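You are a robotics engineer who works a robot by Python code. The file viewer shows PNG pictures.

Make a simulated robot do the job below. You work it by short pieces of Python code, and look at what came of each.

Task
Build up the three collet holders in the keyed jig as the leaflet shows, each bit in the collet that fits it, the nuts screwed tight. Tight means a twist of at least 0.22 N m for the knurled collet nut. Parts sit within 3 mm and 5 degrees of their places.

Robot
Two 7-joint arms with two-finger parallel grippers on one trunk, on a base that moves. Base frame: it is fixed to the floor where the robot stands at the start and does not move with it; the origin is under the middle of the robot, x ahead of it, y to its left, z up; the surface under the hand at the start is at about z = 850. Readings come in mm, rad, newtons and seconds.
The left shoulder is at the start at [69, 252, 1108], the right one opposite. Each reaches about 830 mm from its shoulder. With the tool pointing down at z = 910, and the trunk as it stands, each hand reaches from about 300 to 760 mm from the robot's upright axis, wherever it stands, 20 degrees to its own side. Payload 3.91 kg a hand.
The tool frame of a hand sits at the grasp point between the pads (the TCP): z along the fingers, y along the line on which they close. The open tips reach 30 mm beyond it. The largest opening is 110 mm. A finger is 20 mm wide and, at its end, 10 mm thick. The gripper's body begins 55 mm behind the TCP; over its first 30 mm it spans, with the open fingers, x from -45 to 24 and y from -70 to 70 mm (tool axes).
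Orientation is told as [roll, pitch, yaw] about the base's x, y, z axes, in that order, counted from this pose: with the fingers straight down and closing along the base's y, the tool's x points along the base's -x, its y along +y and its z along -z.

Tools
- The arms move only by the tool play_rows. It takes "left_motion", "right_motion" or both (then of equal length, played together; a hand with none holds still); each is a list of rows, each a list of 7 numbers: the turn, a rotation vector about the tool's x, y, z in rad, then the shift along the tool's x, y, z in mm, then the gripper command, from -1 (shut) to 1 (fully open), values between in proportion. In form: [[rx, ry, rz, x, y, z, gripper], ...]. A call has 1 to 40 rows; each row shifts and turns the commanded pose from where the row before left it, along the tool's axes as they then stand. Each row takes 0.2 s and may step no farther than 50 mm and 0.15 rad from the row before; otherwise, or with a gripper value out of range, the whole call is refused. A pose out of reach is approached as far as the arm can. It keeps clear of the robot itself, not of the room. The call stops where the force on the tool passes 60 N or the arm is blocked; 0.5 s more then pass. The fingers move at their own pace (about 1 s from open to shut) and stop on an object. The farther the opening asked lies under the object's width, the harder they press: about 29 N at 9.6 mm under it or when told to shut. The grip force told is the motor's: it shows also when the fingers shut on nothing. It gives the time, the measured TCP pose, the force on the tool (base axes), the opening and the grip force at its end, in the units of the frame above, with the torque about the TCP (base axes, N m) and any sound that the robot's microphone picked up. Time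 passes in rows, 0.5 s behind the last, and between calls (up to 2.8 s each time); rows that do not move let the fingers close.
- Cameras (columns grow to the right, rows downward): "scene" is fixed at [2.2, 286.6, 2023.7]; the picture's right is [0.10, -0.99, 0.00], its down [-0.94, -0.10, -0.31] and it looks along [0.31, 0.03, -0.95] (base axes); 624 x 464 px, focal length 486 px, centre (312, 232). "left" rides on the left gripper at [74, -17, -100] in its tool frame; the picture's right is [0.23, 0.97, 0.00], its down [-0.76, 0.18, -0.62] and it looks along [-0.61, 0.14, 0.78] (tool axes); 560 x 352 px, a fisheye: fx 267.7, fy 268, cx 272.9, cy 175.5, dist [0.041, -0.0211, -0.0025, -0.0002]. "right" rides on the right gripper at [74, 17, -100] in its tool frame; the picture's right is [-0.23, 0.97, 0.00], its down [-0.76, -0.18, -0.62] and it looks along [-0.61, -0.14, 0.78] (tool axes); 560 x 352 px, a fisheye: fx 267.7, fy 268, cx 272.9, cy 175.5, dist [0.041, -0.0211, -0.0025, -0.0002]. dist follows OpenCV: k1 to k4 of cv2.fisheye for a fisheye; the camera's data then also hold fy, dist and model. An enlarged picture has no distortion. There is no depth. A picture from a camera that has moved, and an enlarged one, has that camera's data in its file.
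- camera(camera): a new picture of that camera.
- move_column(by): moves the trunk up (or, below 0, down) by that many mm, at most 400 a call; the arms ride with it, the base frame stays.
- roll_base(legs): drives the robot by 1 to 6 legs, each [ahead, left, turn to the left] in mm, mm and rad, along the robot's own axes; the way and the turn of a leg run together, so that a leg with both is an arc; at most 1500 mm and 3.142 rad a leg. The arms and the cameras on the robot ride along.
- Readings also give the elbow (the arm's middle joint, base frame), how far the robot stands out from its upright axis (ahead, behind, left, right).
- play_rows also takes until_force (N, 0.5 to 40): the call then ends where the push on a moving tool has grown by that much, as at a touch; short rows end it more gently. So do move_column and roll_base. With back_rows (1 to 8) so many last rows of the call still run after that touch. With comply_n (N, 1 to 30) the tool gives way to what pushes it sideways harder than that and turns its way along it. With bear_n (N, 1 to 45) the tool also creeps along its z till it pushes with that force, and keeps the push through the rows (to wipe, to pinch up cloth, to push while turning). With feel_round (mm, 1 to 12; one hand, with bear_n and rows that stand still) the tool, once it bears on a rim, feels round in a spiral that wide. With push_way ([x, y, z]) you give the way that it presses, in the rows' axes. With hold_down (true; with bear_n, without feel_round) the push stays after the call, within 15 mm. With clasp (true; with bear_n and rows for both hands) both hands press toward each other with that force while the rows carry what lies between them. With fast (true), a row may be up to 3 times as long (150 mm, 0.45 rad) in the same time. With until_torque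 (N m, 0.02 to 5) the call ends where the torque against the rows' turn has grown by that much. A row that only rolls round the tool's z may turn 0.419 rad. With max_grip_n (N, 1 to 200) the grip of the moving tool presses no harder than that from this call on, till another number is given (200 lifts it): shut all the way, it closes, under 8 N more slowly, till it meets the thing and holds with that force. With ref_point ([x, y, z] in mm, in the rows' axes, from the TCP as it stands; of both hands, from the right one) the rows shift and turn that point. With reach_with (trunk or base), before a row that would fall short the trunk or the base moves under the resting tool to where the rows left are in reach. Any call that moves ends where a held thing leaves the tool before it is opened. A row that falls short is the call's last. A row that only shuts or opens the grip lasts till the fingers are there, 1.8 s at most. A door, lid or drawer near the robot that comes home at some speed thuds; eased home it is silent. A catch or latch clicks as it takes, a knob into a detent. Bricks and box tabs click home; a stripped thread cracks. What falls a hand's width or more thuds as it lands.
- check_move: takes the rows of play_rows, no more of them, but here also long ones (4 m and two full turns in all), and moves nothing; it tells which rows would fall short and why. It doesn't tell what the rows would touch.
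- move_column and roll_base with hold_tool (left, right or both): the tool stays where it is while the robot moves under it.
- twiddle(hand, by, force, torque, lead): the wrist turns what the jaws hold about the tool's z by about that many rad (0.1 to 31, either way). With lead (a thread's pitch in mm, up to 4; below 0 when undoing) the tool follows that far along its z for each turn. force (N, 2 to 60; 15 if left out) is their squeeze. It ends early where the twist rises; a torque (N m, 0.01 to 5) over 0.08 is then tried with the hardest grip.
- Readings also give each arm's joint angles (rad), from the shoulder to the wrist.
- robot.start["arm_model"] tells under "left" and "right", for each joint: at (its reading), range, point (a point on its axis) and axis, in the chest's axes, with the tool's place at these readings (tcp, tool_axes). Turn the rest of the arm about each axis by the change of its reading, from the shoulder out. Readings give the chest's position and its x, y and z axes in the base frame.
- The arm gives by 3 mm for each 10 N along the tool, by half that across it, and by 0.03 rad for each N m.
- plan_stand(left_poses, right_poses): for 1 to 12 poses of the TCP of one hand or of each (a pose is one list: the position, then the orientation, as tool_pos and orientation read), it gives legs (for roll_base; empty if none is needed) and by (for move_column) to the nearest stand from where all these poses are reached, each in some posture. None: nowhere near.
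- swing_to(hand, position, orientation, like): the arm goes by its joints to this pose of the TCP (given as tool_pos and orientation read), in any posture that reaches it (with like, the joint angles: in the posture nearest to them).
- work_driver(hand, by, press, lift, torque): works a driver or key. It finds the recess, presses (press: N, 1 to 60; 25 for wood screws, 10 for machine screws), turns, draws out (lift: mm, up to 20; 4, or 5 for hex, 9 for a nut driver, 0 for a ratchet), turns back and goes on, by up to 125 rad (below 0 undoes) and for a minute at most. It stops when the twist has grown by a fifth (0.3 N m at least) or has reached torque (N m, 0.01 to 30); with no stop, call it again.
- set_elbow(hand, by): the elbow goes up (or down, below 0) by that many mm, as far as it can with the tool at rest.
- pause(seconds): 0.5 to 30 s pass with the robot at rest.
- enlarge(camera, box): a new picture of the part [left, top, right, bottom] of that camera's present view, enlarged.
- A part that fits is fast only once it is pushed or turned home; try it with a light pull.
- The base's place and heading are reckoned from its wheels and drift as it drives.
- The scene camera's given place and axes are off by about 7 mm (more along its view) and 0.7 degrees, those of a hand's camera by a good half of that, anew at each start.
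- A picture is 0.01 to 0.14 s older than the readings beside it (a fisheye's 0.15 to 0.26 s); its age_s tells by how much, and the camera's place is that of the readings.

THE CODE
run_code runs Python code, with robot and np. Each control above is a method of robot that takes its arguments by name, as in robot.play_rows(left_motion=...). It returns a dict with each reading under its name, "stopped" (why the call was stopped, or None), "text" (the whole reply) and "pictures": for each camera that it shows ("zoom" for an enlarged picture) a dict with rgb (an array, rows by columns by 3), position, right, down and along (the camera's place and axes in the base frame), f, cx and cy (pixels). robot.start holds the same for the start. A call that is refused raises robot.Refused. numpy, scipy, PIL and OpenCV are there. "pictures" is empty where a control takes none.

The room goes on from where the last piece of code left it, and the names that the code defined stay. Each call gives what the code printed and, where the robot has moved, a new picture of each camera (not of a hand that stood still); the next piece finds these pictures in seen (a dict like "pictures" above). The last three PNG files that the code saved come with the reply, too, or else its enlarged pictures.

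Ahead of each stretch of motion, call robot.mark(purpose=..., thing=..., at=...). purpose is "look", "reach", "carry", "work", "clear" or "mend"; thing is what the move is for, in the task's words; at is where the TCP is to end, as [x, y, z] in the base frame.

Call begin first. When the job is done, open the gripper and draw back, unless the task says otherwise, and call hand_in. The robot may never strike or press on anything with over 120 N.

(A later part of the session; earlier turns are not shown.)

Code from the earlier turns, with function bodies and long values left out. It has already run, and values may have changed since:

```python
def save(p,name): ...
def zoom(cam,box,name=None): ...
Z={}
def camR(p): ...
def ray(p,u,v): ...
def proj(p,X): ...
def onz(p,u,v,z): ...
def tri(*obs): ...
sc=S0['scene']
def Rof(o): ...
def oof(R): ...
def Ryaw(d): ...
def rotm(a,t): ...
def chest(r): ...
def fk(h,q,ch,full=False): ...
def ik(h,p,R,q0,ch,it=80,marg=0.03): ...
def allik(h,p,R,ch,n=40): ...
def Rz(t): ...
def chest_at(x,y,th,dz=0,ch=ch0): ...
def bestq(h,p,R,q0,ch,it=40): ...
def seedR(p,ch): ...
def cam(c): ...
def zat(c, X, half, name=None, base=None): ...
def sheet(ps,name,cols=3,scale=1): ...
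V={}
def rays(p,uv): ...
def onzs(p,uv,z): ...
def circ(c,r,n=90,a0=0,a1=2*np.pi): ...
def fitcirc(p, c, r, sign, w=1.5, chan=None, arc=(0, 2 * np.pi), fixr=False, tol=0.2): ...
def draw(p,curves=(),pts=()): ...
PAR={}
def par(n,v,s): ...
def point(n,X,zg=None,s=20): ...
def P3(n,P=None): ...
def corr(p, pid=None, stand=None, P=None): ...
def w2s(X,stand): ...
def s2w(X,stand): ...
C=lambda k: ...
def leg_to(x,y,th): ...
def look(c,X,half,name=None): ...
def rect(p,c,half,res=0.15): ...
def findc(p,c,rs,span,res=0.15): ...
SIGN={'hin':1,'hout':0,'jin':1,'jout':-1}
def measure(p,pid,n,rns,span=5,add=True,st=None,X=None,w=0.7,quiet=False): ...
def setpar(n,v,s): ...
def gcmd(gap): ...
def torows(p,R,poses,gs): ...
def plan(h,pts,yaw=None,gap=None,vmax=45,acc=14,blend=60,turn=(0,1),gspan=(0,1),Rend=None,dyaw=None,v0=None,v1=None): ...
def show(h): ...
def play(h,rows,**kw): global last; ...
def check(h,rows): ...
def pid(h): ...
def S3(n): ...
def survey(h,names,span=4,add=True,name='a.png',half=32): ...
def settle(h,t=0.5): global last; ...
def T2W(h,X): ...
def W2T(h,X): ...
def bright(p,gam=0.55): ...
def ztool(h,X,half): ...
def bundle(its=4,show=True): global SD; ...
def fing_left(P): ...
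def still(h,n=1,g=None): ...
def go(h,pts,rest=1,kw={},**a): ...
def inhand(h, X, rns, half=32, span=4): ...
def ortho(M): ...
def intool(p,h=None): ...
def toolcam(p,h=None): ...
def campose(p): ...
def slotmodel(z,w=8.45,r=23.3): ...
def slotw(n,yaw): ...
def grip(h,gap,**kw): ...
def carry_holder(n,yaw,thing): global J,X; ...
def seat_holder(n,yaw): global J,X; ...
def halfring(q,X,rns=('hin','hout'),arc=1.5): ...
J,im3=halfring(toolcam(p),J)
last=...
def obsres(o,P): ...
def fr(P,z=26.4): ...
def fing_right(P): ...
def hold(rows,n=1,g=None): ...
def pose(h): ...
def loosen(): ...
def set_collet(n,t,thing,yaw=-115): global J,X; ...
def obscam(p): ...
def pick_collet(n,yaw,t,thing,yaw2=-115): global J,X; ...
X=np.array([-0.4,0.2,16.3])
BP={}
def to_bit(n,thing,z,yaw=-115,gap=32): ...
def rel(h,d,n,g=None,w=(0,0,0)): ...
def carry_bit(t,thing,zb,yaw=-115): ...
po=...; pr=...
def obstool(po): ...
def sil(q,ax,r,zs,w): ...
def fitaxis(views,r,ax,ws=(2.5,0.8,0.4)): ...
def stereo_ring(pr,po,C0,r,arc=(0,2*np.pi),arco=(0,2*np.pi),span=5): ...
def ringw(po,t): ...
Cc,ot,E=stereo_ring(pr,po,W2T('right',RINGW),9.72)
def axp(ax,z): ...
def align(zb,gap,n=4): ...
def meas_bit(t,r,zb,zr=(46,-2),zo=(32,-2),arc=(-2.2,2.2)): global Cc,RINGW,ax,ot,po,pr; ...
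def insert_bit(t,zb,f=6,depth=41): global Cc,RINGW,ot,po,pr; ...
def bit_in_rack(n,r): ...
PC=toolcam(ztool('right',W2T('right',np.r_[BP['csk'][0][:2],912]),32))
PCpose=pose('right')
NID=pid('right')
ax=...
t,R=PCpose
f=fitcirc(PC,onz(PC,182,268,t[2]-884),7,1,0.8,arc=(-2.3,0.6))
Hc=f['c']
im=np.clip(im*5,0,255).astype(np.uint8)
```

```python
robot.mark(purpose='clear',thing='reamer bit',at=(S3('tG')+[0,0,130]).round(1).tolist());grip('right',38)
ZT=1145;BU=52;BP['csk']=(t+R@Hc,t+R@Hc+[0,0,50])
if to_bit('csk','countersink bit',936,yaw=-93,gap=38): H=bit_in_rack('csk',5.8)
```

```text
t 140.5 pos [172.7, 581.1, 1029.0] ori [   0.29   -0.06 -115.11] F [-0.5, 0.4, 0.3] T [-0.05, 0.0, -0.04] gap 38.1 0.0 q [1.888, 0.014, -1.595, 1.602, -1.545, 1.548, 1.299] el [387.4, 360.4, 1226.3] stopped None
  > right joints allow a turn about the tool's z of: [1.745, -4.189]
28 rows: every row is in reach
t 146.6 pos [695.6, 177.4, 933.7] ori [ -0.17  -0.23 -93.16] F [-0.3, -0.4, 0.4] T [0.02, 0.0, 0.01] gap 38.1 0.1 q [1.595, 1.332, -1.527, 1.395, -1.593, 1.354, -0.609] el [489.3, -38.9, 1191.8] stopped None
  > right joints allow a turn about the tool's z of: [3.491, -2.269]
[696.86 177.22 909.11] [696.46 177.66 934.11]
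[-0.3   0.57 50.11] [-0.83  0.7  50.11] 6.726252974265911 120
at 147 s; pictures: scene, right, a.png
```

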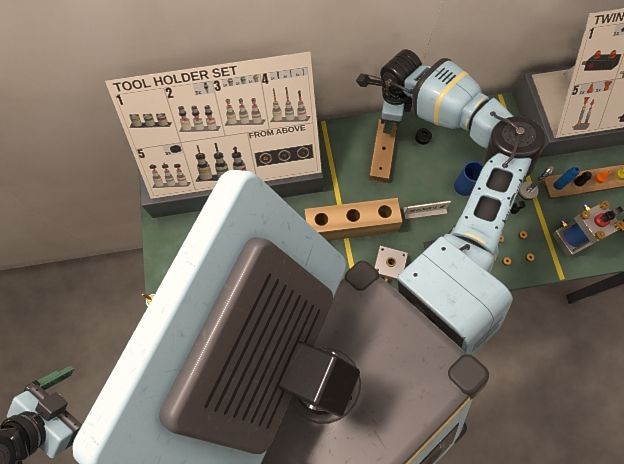

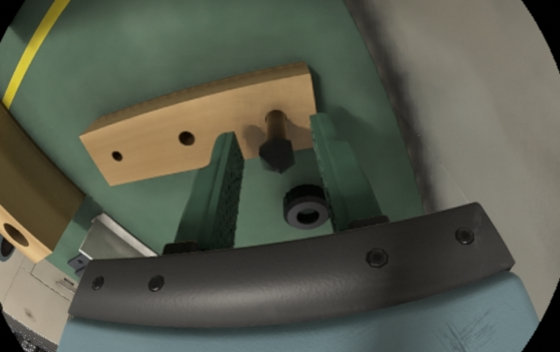

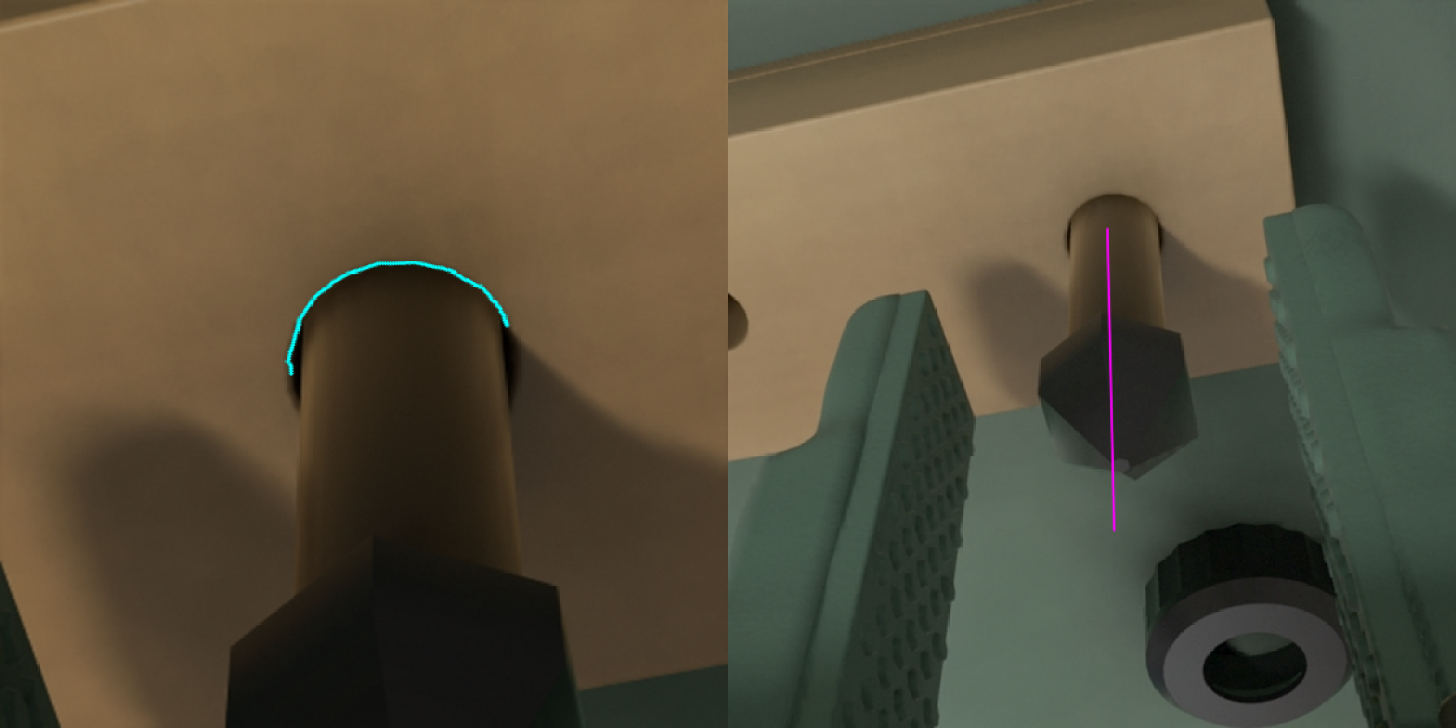

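```python
V[pid('right')+'_n1']=look('right',S3('n1')-[0,0,6],30);NID2=pid('right')
play('right',hold(hold(rel('right',[-0.8,0.7,10],3)),1,-1))
if 13<last['right_finger_gap']<20:
    j=S3('tR')+[1,0,0];p0=pose('right')[0]
    robot.mark(purpose='carry',thing='countersink bit',at=(j+[0,0,39]).round(1).tolist())
    rows=plan('right',[np.r_[p0[:2],1125],[440,280,1125],np.r_[j[:2],1125],j+[0,0,81]],yaw=-134,blend=[(140,100),(100,100),(100,40)],turn=(0.1,0.6),v0=6,v1=5)
    if 'every row' in check('right',rows):
        play('right',hold(rows,2));ax=np.zeros(4);meas_bit('tR',6.05,65)
```

```text
t 148.0 pos [697.1, 176.0, 925.1] ori [ -0.17  -0.23 -93.16] F [0.4, 0.2, -0.9] T [0.01, 0.0, -0.01] gap 17.7 28.9 q [1.576, 1.325, -1.532, 1.381, -1.593, 1.332, -0.616] el [487.3, -37.3, 1185.8] stopped None
  > right joints allow a turn about the tool's z of: [3.491, -2.269]
26 rows: every row is in reach
t 153.9 pos [196.2, 498.1, 1071.4] ori [   0.23    0.11 -133.9 ] F [0.2, -0.5, 0.0] T [-0.04, -0.01, 0.02] gap 17.6 28.7 q [1.948, 0.23, -1.52, 1.957, -1.468, 1.606, 1.768] el [436.7, 306.4, 1247.7] stopped None
  > right joints allow a turn about the tool's z of: [1.222, -4.712]
ring in side view [-0.16 -0.05  8.  ] 9.900176937016314 92
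ring by size [ 0.3  -1.02 74.6 ] by stereo [ 0.41 -1.07 74.72] [0.16 0.16] n 120 r 9.78
axis@50 [-0.45 -0.98] lean mrad [ 0.17 -8.66] r [5.61 5.84] mad 0.026
bore - end [0.72 0.08 9.66] vertical [ -1.75  -3.29 999.99]
at 154 s; pictures: scene, right, a.png
```

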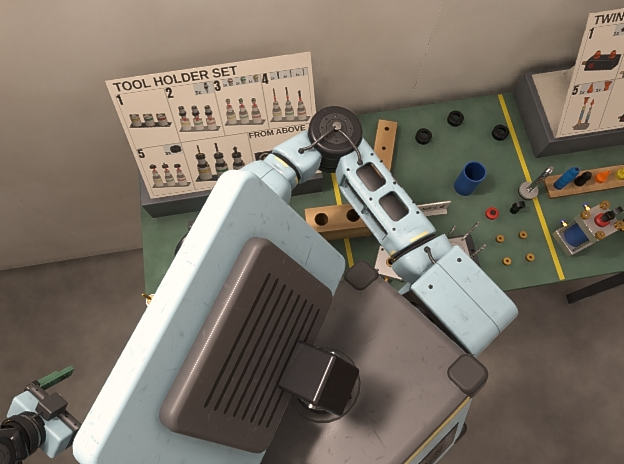

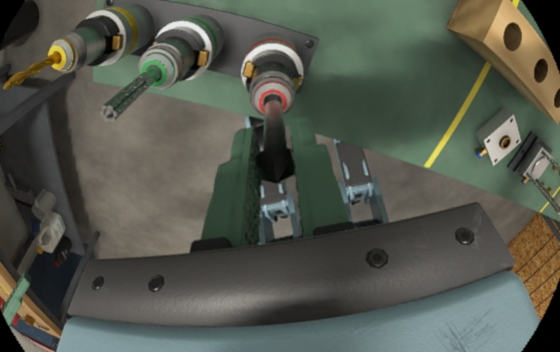

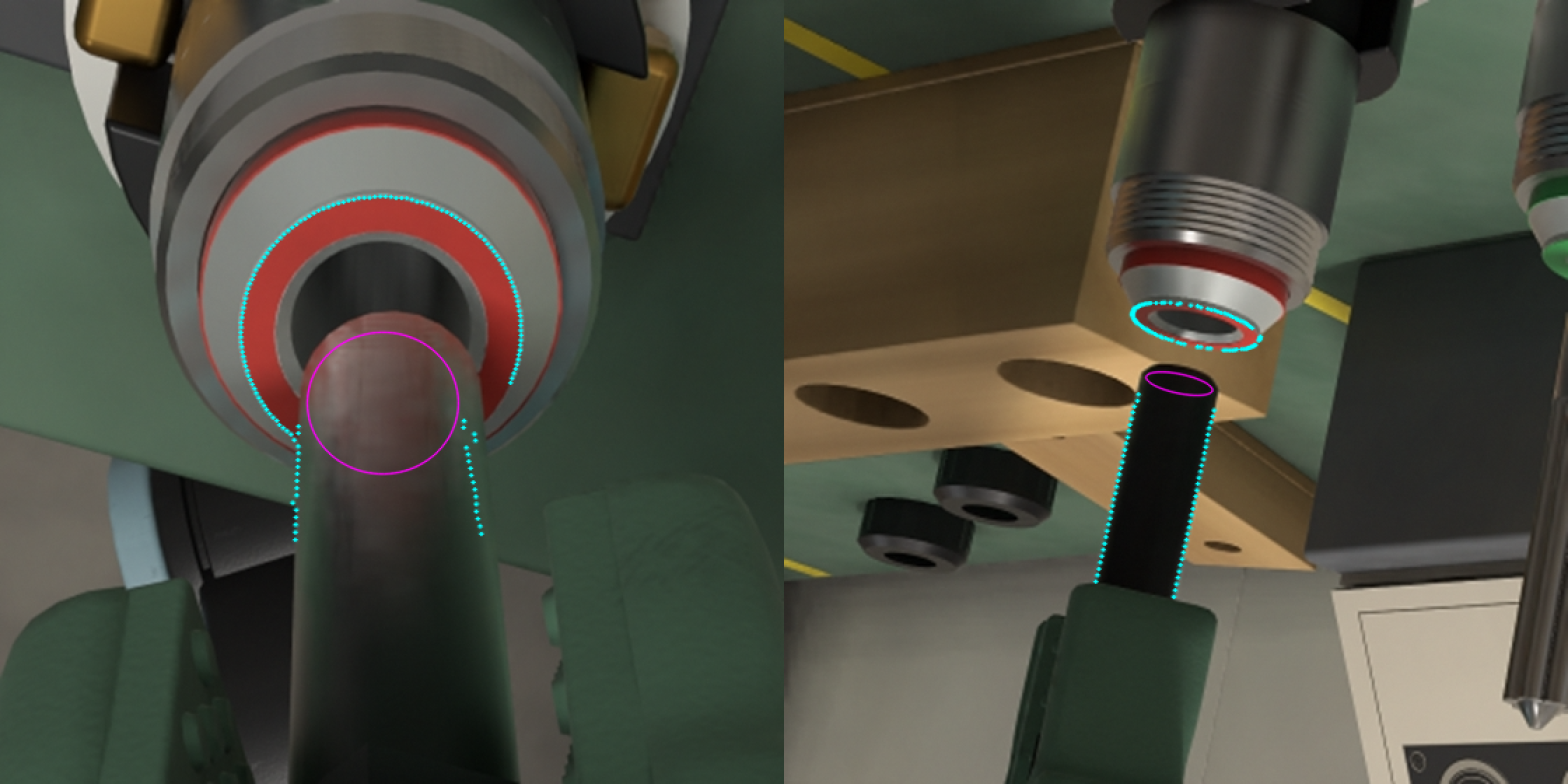

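```python
ax,Es=fitaxis([(pr,np.r_[np.arange(27,44,1.),64,65]),(ot,np.arange(32,63,1.))],6.0,[-0.3,-0.45,0,0],ws=(0.4,0.3))
sheet([draw(pr,[circ(axp(ax,66),5.5)],[Es[0]]),draw(ot,[circ(axp(ax,66),5.5)],[Es[1]])],'b.png',2,1.2);print(Cc-axp(ax,66))
```

```text
axis@50 [-0.37 -0.45] lean mrad [ 0.28 -6.72] r [6.11 5.85] mad 0.02
[ 0.64 -0.46  8.66]
at 154 s; pictures: b.png
```

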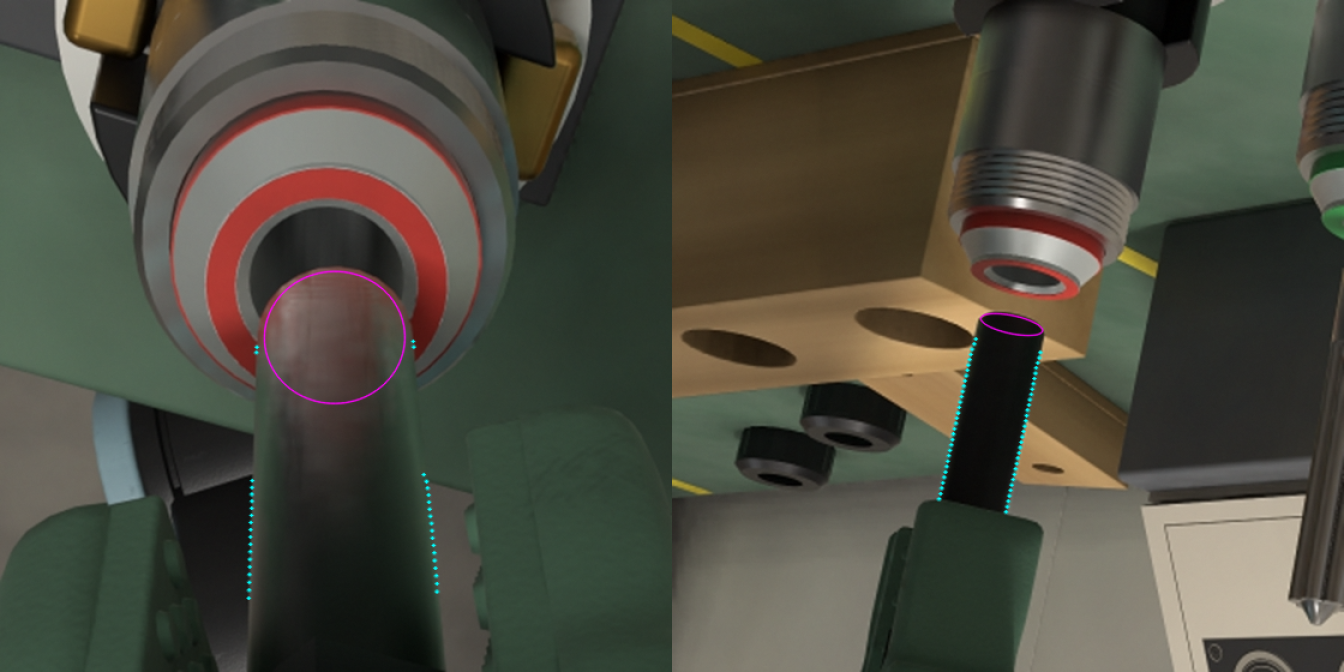

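```python
insert_bit('tR',66,depth=47)
# nut geometry from pictures taken in passing
par('r_nin',[10.3],1);par('r_nface',[18.3],1);SIGN['nin']=0
ims=[]
for k,n in[('34r','n1'),('34r','n2'),(NID,'n1'),(NID,'n2'),(NID2,'n1'),('s2','n1'),('s2','n2'),('s2','n3'),('2r','n3')]:
    p=dict(V[k+'_'+n]);p['rgb']=bright(p);ims.append(measure(p,k,n,['nin','nface'],6,st=1 if k=='2r' else 2,add=False))
sheet(ims,'b.png',3,0.7)
```

```text
t 158.1 pos [196.8, 499.2, 1028.6] ori [   0.23    0.11 -133.9 ] F [1.0, 0.0, 0.4] T [0.0, -0.01, 0.0] gap 17.6 29.2 q [1.881, 0.229, -1.587, 1.962, -1.559, 1.557, 1.773] el [439.2, 311.2, 1222.3] stopped stopped in row 18 (right hand): the force on the tool changed by as much as was asked; the commanded pose now lies on the row's line, as far along as the tool got
  > right joints allow a turn about the tool's z of: [1.222, -4.712]
  > stopped in row 18 (right hand): the force on the tool changed by as much as was asked; the commanded pose now lies on the row's line, as far along as the tool got
went 42.97522788736978
34r n1  | [-1.18 -0.72] r10.28 n117 0.069 | [-1.04 -0.81] r18.12 n91 0.023
34r n2  | [-1.92 -0.02] r10.37 n94 0.051 | [-1.91 -0.04] r18.06 n105 0.039
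50r n1  | [-1.72 -1.88] r10.38 n120 0.019 | [-1.72 -1.87] r18.14 n110 0.029
50r n2  | [-2.31 -1.21] r10.37 n120 0.024 | [-2.31 -1.2 ] r18.09 n86 0.045
55r n1  | [-0.89 -4.04] r10.49 n116 0.022 | [-0.91 -4.04] r18.33 n109 0.034
s2 n1  | [ 0.78 -0.62] r10.34 n92 0.074 | [ 0.82 -0.58] r18.01 n113 0.071
s2 n2  | [-0.18  0.21] r10.34 n88 0.071 | [-0.14  0.23] r18.03 n96 0.067
s2 n3  | [-0.38  0.6 ] r10.33 n89 0.078 | [-0.36  0.62] r18.02 n93 0.067
2r n3  | [1.18 1.48] r10.28 n105 0.081 | [1.14 1.49] r18.02 n83 0.104
at 158 s; pictures: scene, right, a.png, b.png
```

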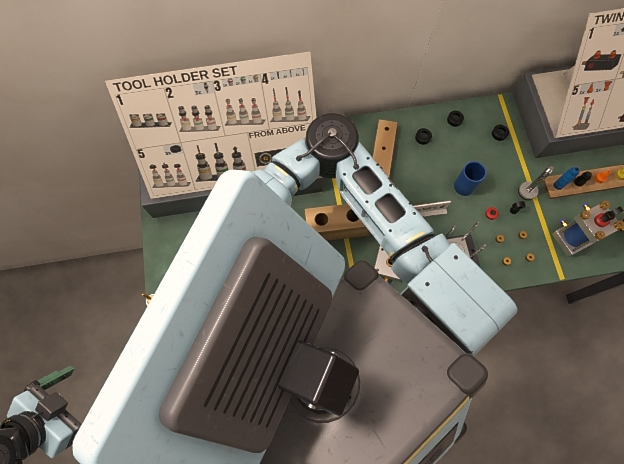

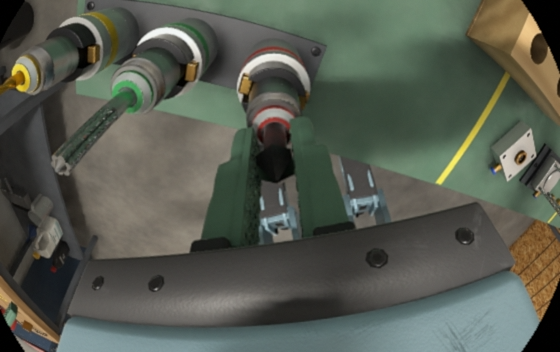

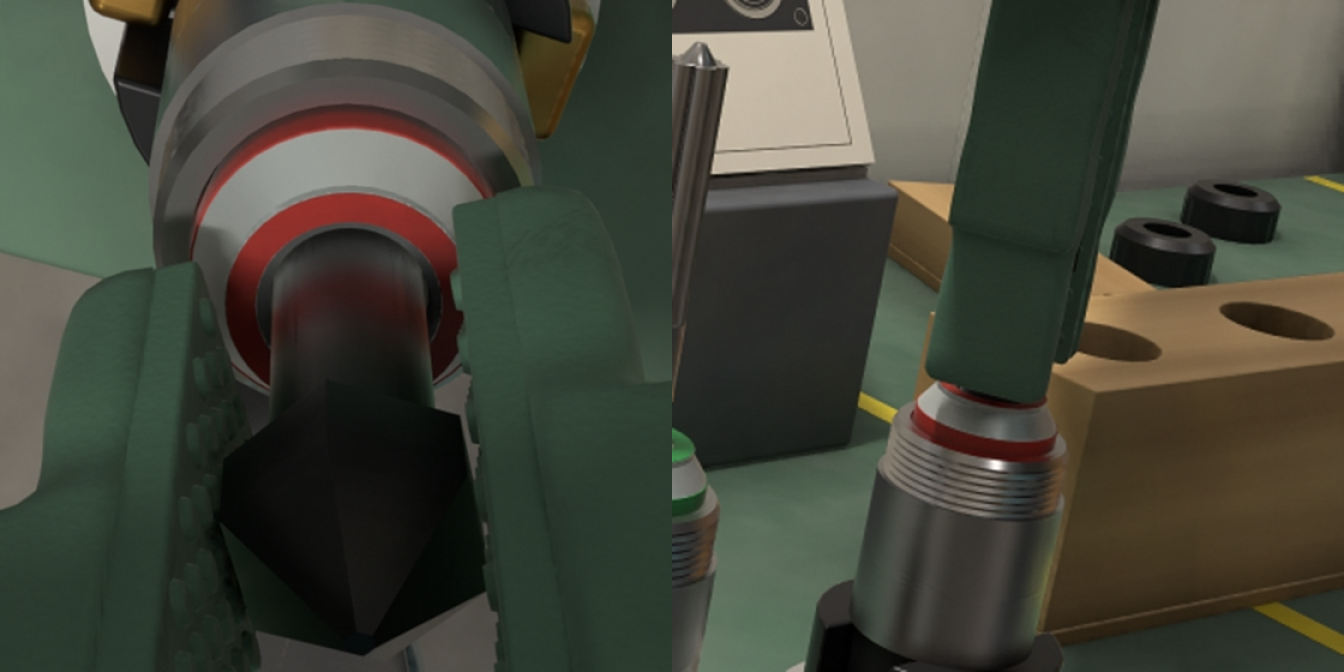

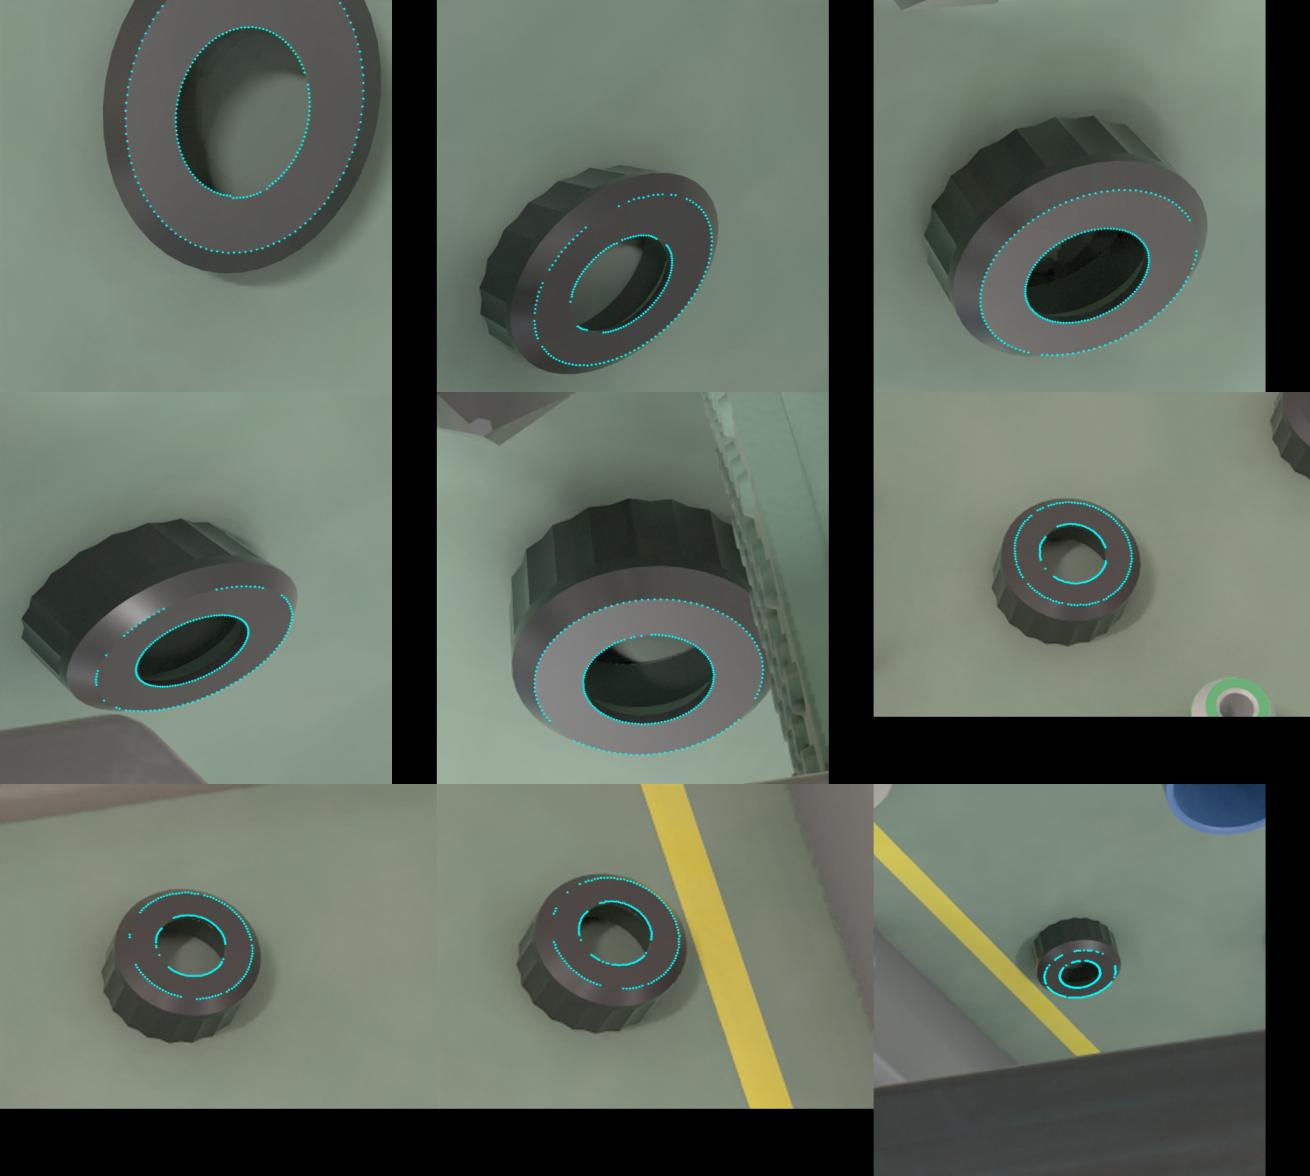

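```python
robot.mark(purpose='clear',thing='countersink bit',at=(S3('tR')+[0,0,130]).round(1).tolist());grip('right',40)
for k,n in[('34r','n1'),('34r','n2'),(NID,'n1'),(NID,'n2'),(NID2,'n1'),('s2','n1'),('s2','n2'),('s2','n3'),('2r','n3')]:
    p=dict(V[k+'_'+n]);p['rgb']=bright(p);measure(p,k,n,['nin','nface'],6,st=1 if k=='2r' else 2,quiet=True)
loosen();bundle(3)
for n in['n1','n2','n3','cG','tY','tG','tR']: print(n,S3(n))
q=corr(V[NID2+'_n1'],NID2,2);q['rgb']=bright(q);c=P3('n1');q2=corr(V[NID+'_n1'],NID,2);q2['rgb']=bright(q2,0.4)
cur=[circ(c-[0,0,3],21),circ(c-[0,0,20],21.5)]
sheet([draw(q,cur),draw(q2,cur)],'a.png',2,1.3)
o=obscam(look('left',S3('tR')+[0,30,70],65));ot=obstool(o)
sheet([draw(dict(ot,rgb=bright(ot)),[[[22,-50,-55],[22,50,-55],[-30,50,-55],[-30,-50,-55]],W2T('right',circ(np.r_[S3('tG')[:2],1060],5))])[::-1,::-1]],'b.png',1,1.6)
```

```text
t 158.9 pos [196.8, 499.1, 1028.6] ori [   0.23    0.11 -133.9 ] F [0.1, -1.4, -0.8] T [0.0, 0.01, -0.01] gap 39.7 0.1 q [1.88, 0.229, -1.587, 1.963, -1.56, 1.557, 1.773] el [437.9, 308.4, 1224.1] stopped None
  > right joints allow a turn about the tool's z of: [1.222, -4.712]
bad [('34r', 'n1', 'nin', 5.3)] extra [1.27 1.28]
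cam_left [-0.75  0.93  0.9  -1.47  1.28 -1.49] [0.26 0.48 0.49 1.12 1.17 1.23]
cam_right [-2.12  0.26  4.23  1.98  6.27  0.21] [0.29 0.34 0.45 1.2  1.25 1.12]
cam_scene [  1.6   -1.45 -14.02   6.01  -8.77  -0.26] [1.38 1.61 1.07 1.33 1.12 1.36]
stand1 [ 1.55 -1.99  0.18]
stand2 [ -0.07  -2.15 -13.85]
{'r_hin': 12.93, 'r_hout': 15.22, 'r_jin': 16.63, 'r_jout': 28.03, 'r_cG': 5.24, 'r_cR': 6.17, 'r_cY': 4.24, 'r_cout': 9.78, 'r_nin': 10.29, 'r_nface': 18.01}
n1 [697.77  73.56 871.96]
n2 [763.83 -11.48 871.96]
n3 [ 733.35 -134.31  871.96]
cG [642.28  24.67 885.56]
tY [147.65 662.72 988.2 ]
tG [172.67 580.89 988.2 ]
tR [195.58 499.25 988.2 ]
at 159 s; pictures: scene, right, a.png, b.png
```

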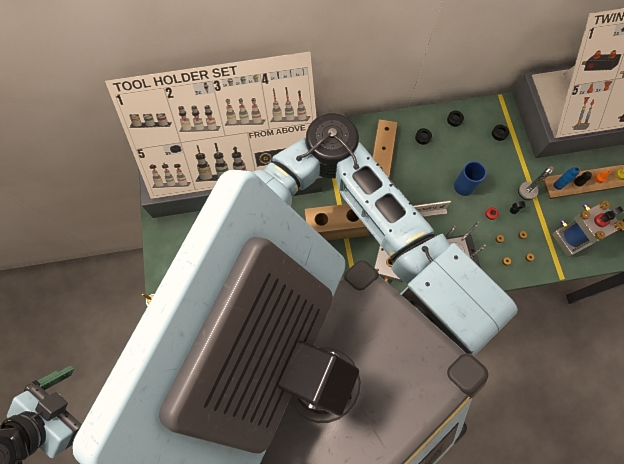

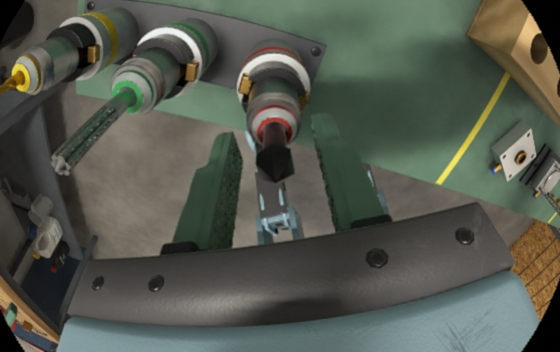

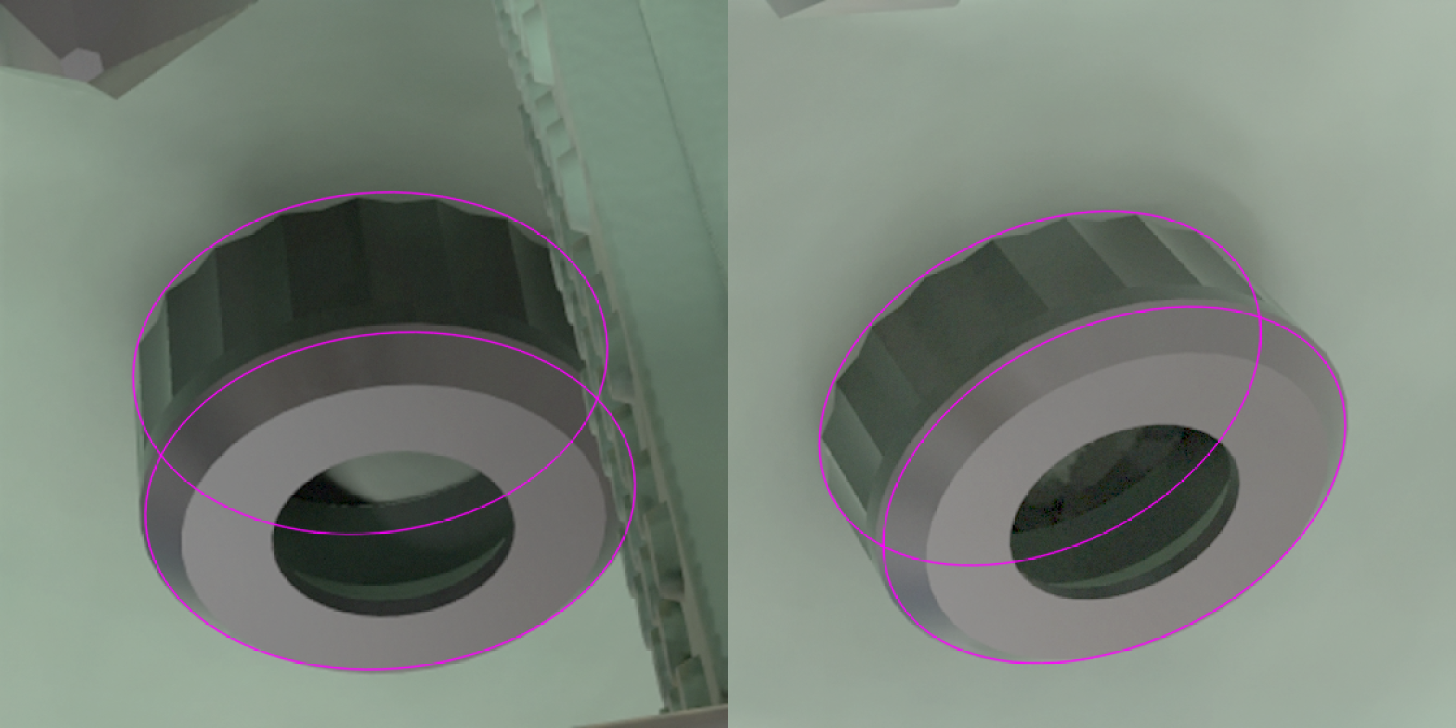

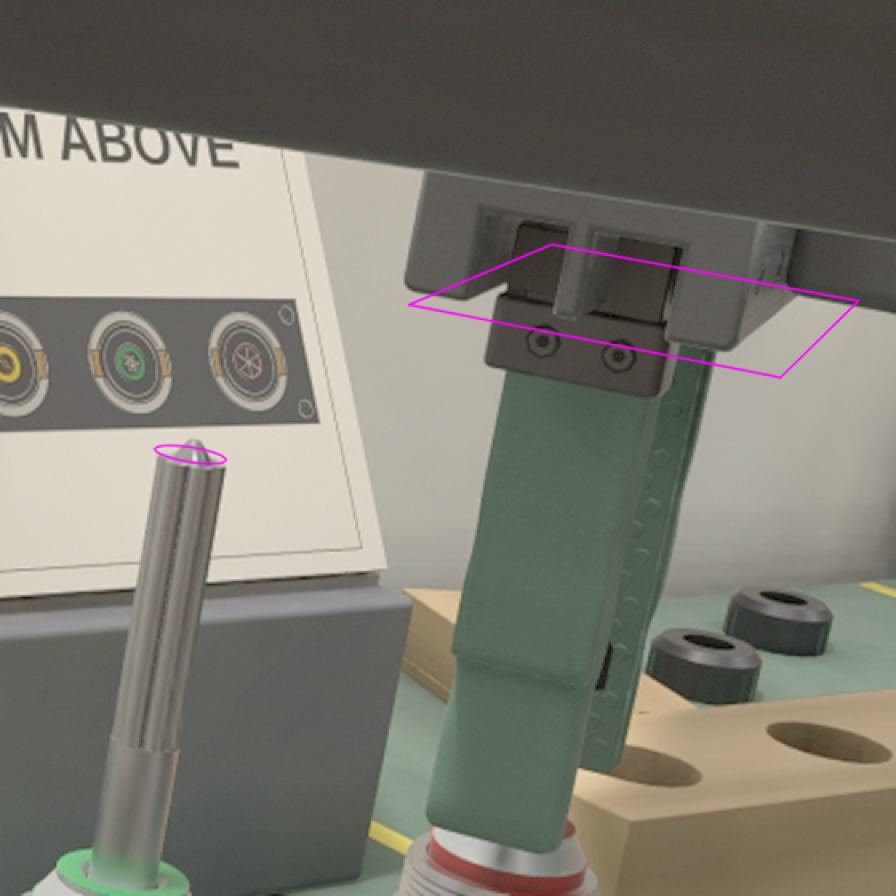

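```python
nrm=np.array([np.cos(np.radians(15.4)),np.sin(np.radians(15.4)),0])
s=dict(sc);s['cam']='scene';s=corr(s)
print('table back',[onz(corr(Z['s_bits']),*uv,852)@nrm for uv in[(0,55),(380,3)]],'nuts',[P3(n)@nrm for n in['n1','n2','n3']])
q=corr(Z['l_jig'],'0',0);print('wall foot',[onz(q,*uv,0)@nrm for uv in[(215,526),(330,523)]])
q=corr(V['2_jY'],'2',1);print('wall foot',[onz(q,*uv,0)@nrm for uv in[(135,488),(555,405)]])
b=cam('right');b['cam']='right';bt=toolcam(b)
print('rail ends',onz(bt,87,260,-57.5),onz(bt,479,203,-57.5))
A=corr(look('scene',[740,-150,900],170));B=corr(V['2r_n3'],'2r',1)
print('stand2 base',onz(s,535,156,852),onz(s,516,92,852),onz(B,0,250,852),onz(B,195,392,852))
sheet([A,q],'a.png')
```

```text
table back [np.float64(791.9384341704396), np.float64(789.4780740503254)] nuts [np.float64(689.9596016673618), np.float64(729.6813283896049), np.float64(666.1504839964714)]
wall foot [np.float64(802.68430891843), np.float64(807.1496510548543)]
wall foot [np.float64(808.3152528549232), np.float64(807.2764984871534)]
rail ends [ 20.45 -59.87 -57.5 ] [ 20.03  57.75 -57.5 ]
stand2 base [ 674.16 -241.53  852.  ] [ 873.28 -196.32  852.  ] [ 700.59 -246.08  852.  ] [ 807.32 -202.9   852.  ]
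at 159 s; pictures: a.png
```

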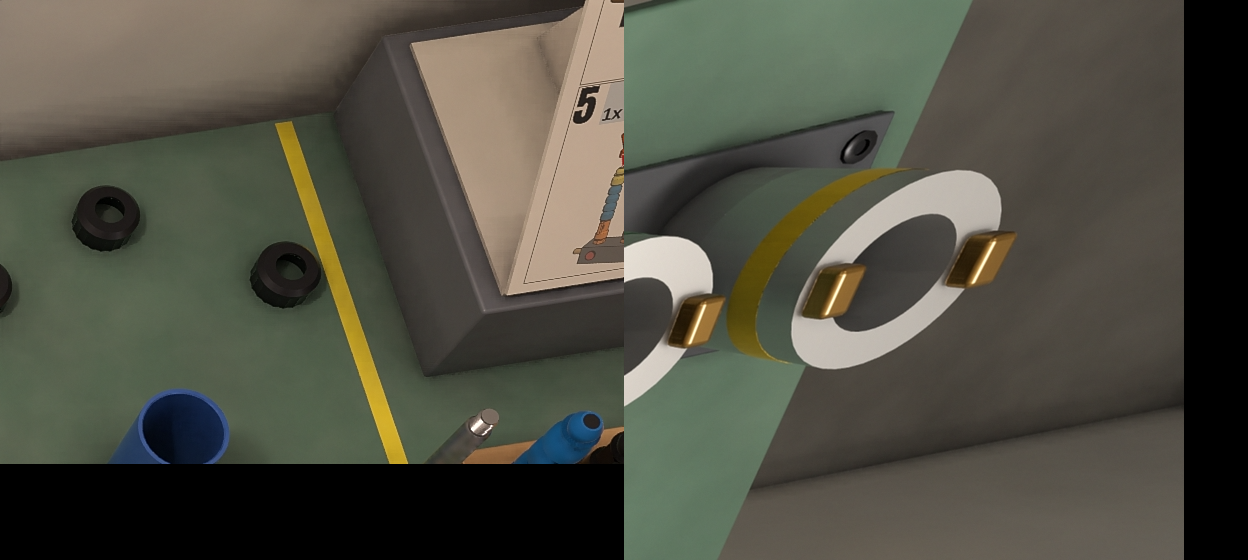

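```python
def nut_inhand(X0,span=4):
    p=ztool('right',np.array(X0)+[3,0,5],30);p['rgb']=bright(p);q=toolcam(p);c=findc(q,X0,[10.29,18.01],span);out=[];Es=[]
    for rn in['nin','nface']:
        f=fitcirc(q,c,PAR['r_'+rn][0],0,0.6,tol=0.1);out.append(q['position']+(f['c']-q['position'])*PAR['r_'+rn][0]/f['r']);Es.append(f['E']);print(rn,f['c'],round(f['r'],2),f['n'],round(f['rms'],3),'->',out[-1])
    X=(out[0]+2*out[1])/3
    return X,draw(q,[circ(X+[0,0,19.7],21.5)],Es),q
def to_nut(n,thing,yaw,via=()):
    global X
    c=S3(n);p0=pose('right')[0]
    rows=plan('right',[np.r_[p0[:2],ZT],[450,270,1120],np.r_[c[:2]-nrm[:2]*6,1080],c+[0,0,46]],yaw=yaw,gap=60,gspan=(0.3,0.4),blend=[(BU,90),(100,100),(90,90)],turn=(0.1,0.75),v0=8,v1=5)
    if 'every row' in check('right',rows):
        robot.mark(purpose='reach',thing=thing,at=(c+[0,0,12]).round(1).tolist())
        play('right',hold(rows));print(c,pose('right')[0],W2T('right',c))
        X,im,q=nut_inhand(W2T('right',c));sheet([im],'a.png')
ZT=1130;BU=55
to_nut('n1','first collet nut',-55)
REF={t:obscam(look('left',S3(t)+[0,0,35],48)) for t in['tY','tG','tR']};sheet([REF[t]['rgb'][::-1,::-1] for t in REF],'b.png')
```

```text
27 rows: every row is in reach
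t 164.6 pos [697.3, 74.6, 915.0] ori [  0.06   0.4  -55.  ] F [0.1, -0.8, 0.1] T [0.0, -0.02, -0.01] gap 59.9 0.0 q [1.384, 1.527, -1.415, 1.412, -1.532, 1.246, -1.463] el [460.9, -96.3, 1197.8] stopped None
  > right joints allow a turn about the tool's z of: [4.363, -1.396]
[697.77  73.56 871.96] [697.42  74.88 914.8 ] [-1.58 -0.51 42.82]
nin [-0.01 -0.08 42.82] 10.27 101 0.027 -> [-0.18 -0.11 43.16]
nface [-0.02 -0.09 42.82] 17.86 116 0.045 -> [-0.62 -0.22 43.99]
at 165 s; pictures: scene, right, a.png, b.png
```

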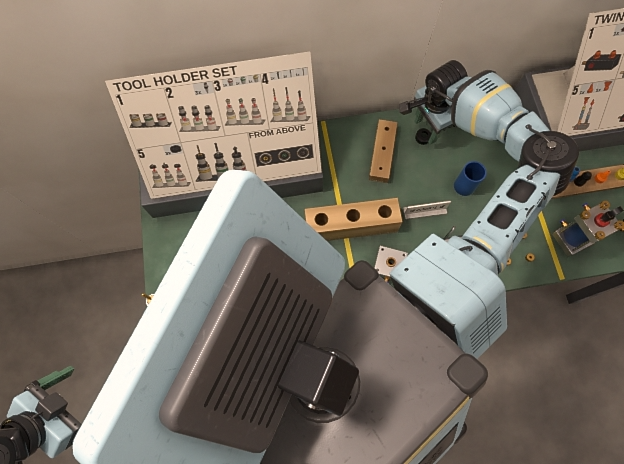

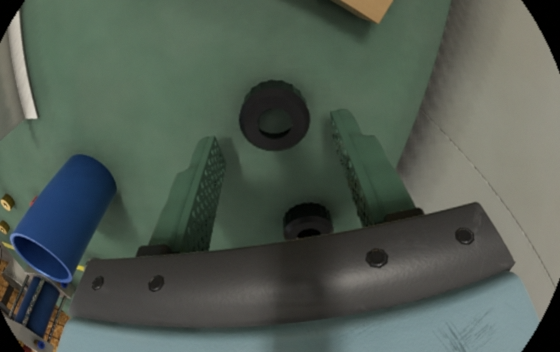

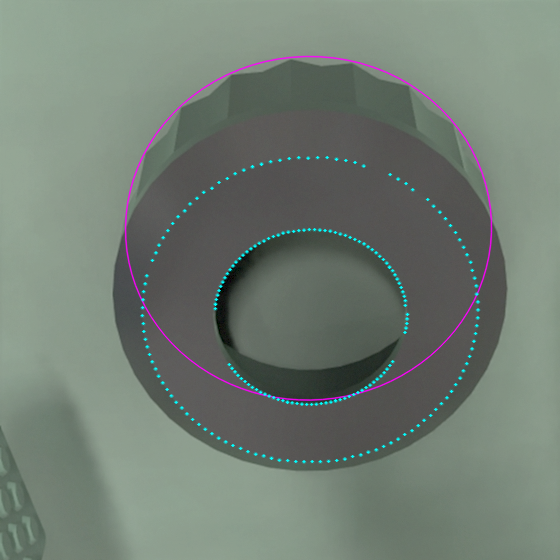

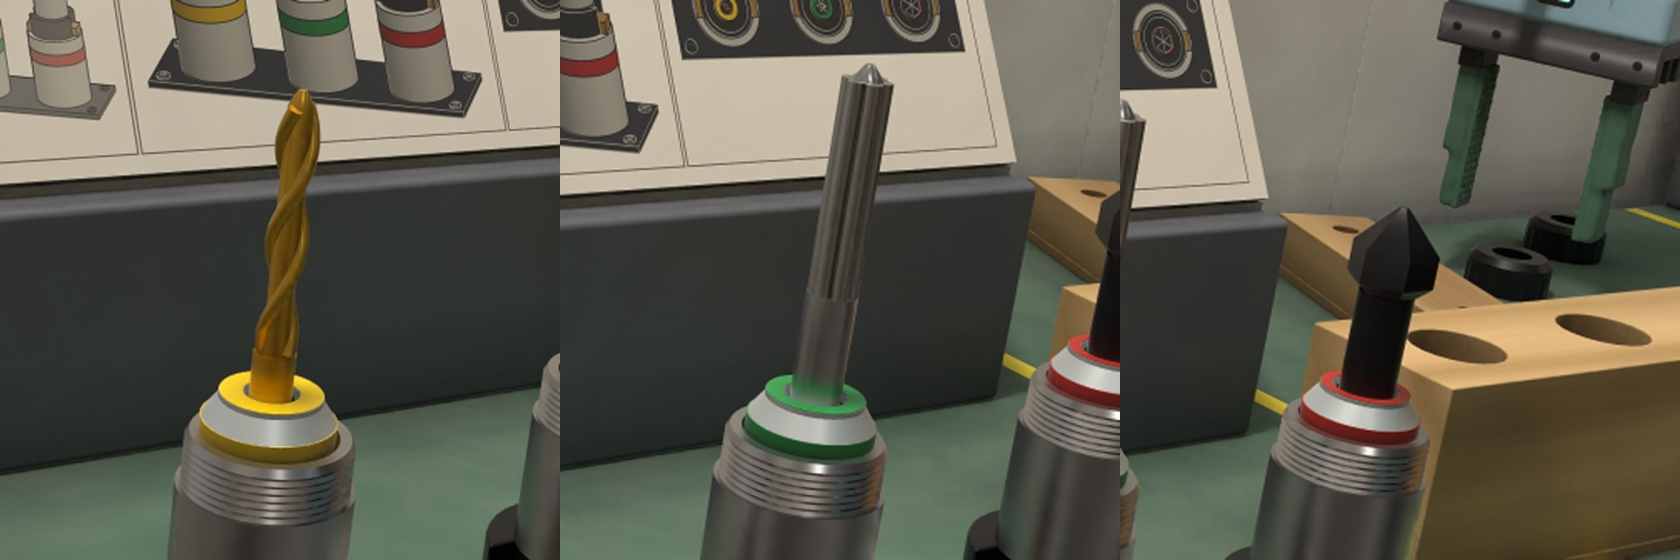

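```python
def pick_nut(yaw,t,thing,ztop,zstop,yaw2=60,off=(1,0.5)):
    global X,XN
    c=T2W('right',X);rows=plan('right',[c+[0,0,ztop]],yaw=yaw,vmax=9,acc=5)
    play('right',hold(hold(rows),1,-1));print(pose('right')[0],'vertical',pose('right')[1].T@[0,0,-1000])
    XN,im,q=nut_inhand([0,0,ztop]);sheet([im],'b.png')
    if not 38<last['right_finger_gap']<45: return
    j=S3(t)+[off[0],off[1],0];p0=pose('right')[0]
    robot.mark(purpose='carry',thing=thing,at=(j+[0,0,30]).round(1).tolist())
    rows=plan('right',[np.r_[p0[:2]-nrm[:2]*6,1090],[450,270,1140],np.r_[j[:2],1145],np.r_[j[:2],zstop]],yaw=yaw2,blend=[(110,90),(100,100),(70,35)],turn=(0.25,0.92),v0=8,v1=5)
    if 'every row' in check('right',rows):
        play('right',hold(rows,2));print(j,pose('right')[0]);return True
def meas_nut(t,h=50):
    global XN,J,pr,po,ot
    XN,im,q=nut_inhand(XN)
    J0=W2T('right',S3(t));pr=toolcam(ztool('right',J0+[6,0,10],34));J,im2=halfring(pr,J0,rns=('hout',),arc=1.3)
    po=obscam(look('left',S3(t)+[0,0,h],h+15));ot=obstool(po)
    print('nut',XN,'holder',J,'pred',J0,'vertical',pose('right')[1].T@[0,0,-1000])
    sheet([im,im2,draw(ot,[circ(J,15.22),circ(XN+[0,0,19.7],21.5)])[::-1,::-1]],'a.png')
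if pick_nut(-55,'tY','first collet nut',11.5,1094): meas_nut('tY')
```

```text
t 167.1 pos [698.5, 73.2, 882.4] ori [ -0.29  -0.06 -55.12] F [-0.1, -0.5, 0.9] T [-0.02, 0.0, 0.04] gap 42.0 28.9 q [1.33, 1.489, -1.442, 1.367, -1.529, 1.171, -1.471] el [464.0, -88.5, 1193.0] stopped None
  > right joints allow a turn about the tool's z of: [4.363, -1.396]
[697.75  73.32 882.19] vertical [  0.1    3.92 999.99]
nin [-0.66 -0.24 11.5 ] 10.51 82 0.03 -> [0.82 0.06 9.28]
nface [-0.68 -0.23 11.5 ] 18.29 110 0.026 -> [ 0.43 -0.01  9.83]
31 rows: every row is in reach
t 173.8 pos [147.0, 663.4, 1093.3] ori [ 0.   -0.11 59.99] F [-0.1, 0.3, -1.2] T [-0.01, 0.0, -0.01] gap 42.0 28.8 q [1.962, -0.253, -1.478, 1.117, -1.518, 1.672, -1.967] el [307.5, 401.3, 1248.8] stopped None
  > right joints allow a turn about the tool's z of: [4.887, -0.873]
[148.65 663.22 988.2 ] [ 147.46  663.64 1093.15]
nin [0.64 0.02 9.65] 10.39 70 0.021 -> [1.32 0.15 8.64]
nface [0.63 0.03 9.65] 18.0 108 0.026 -> [0.56 0.01 9.74]
hout [ -0.95  -2.59 104.95] 15.3 106 0.024 -> [ -0.54  -2.5  103.82]
nut [0.81 0.06 9.37] holder [ -0.54  -2.5  103.82] pred [  0.9   -0.62 104.95] vertical [   1.83    0.05 1000.  ]
at 174 s; pictures: scene, right, b.png, a.png
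```

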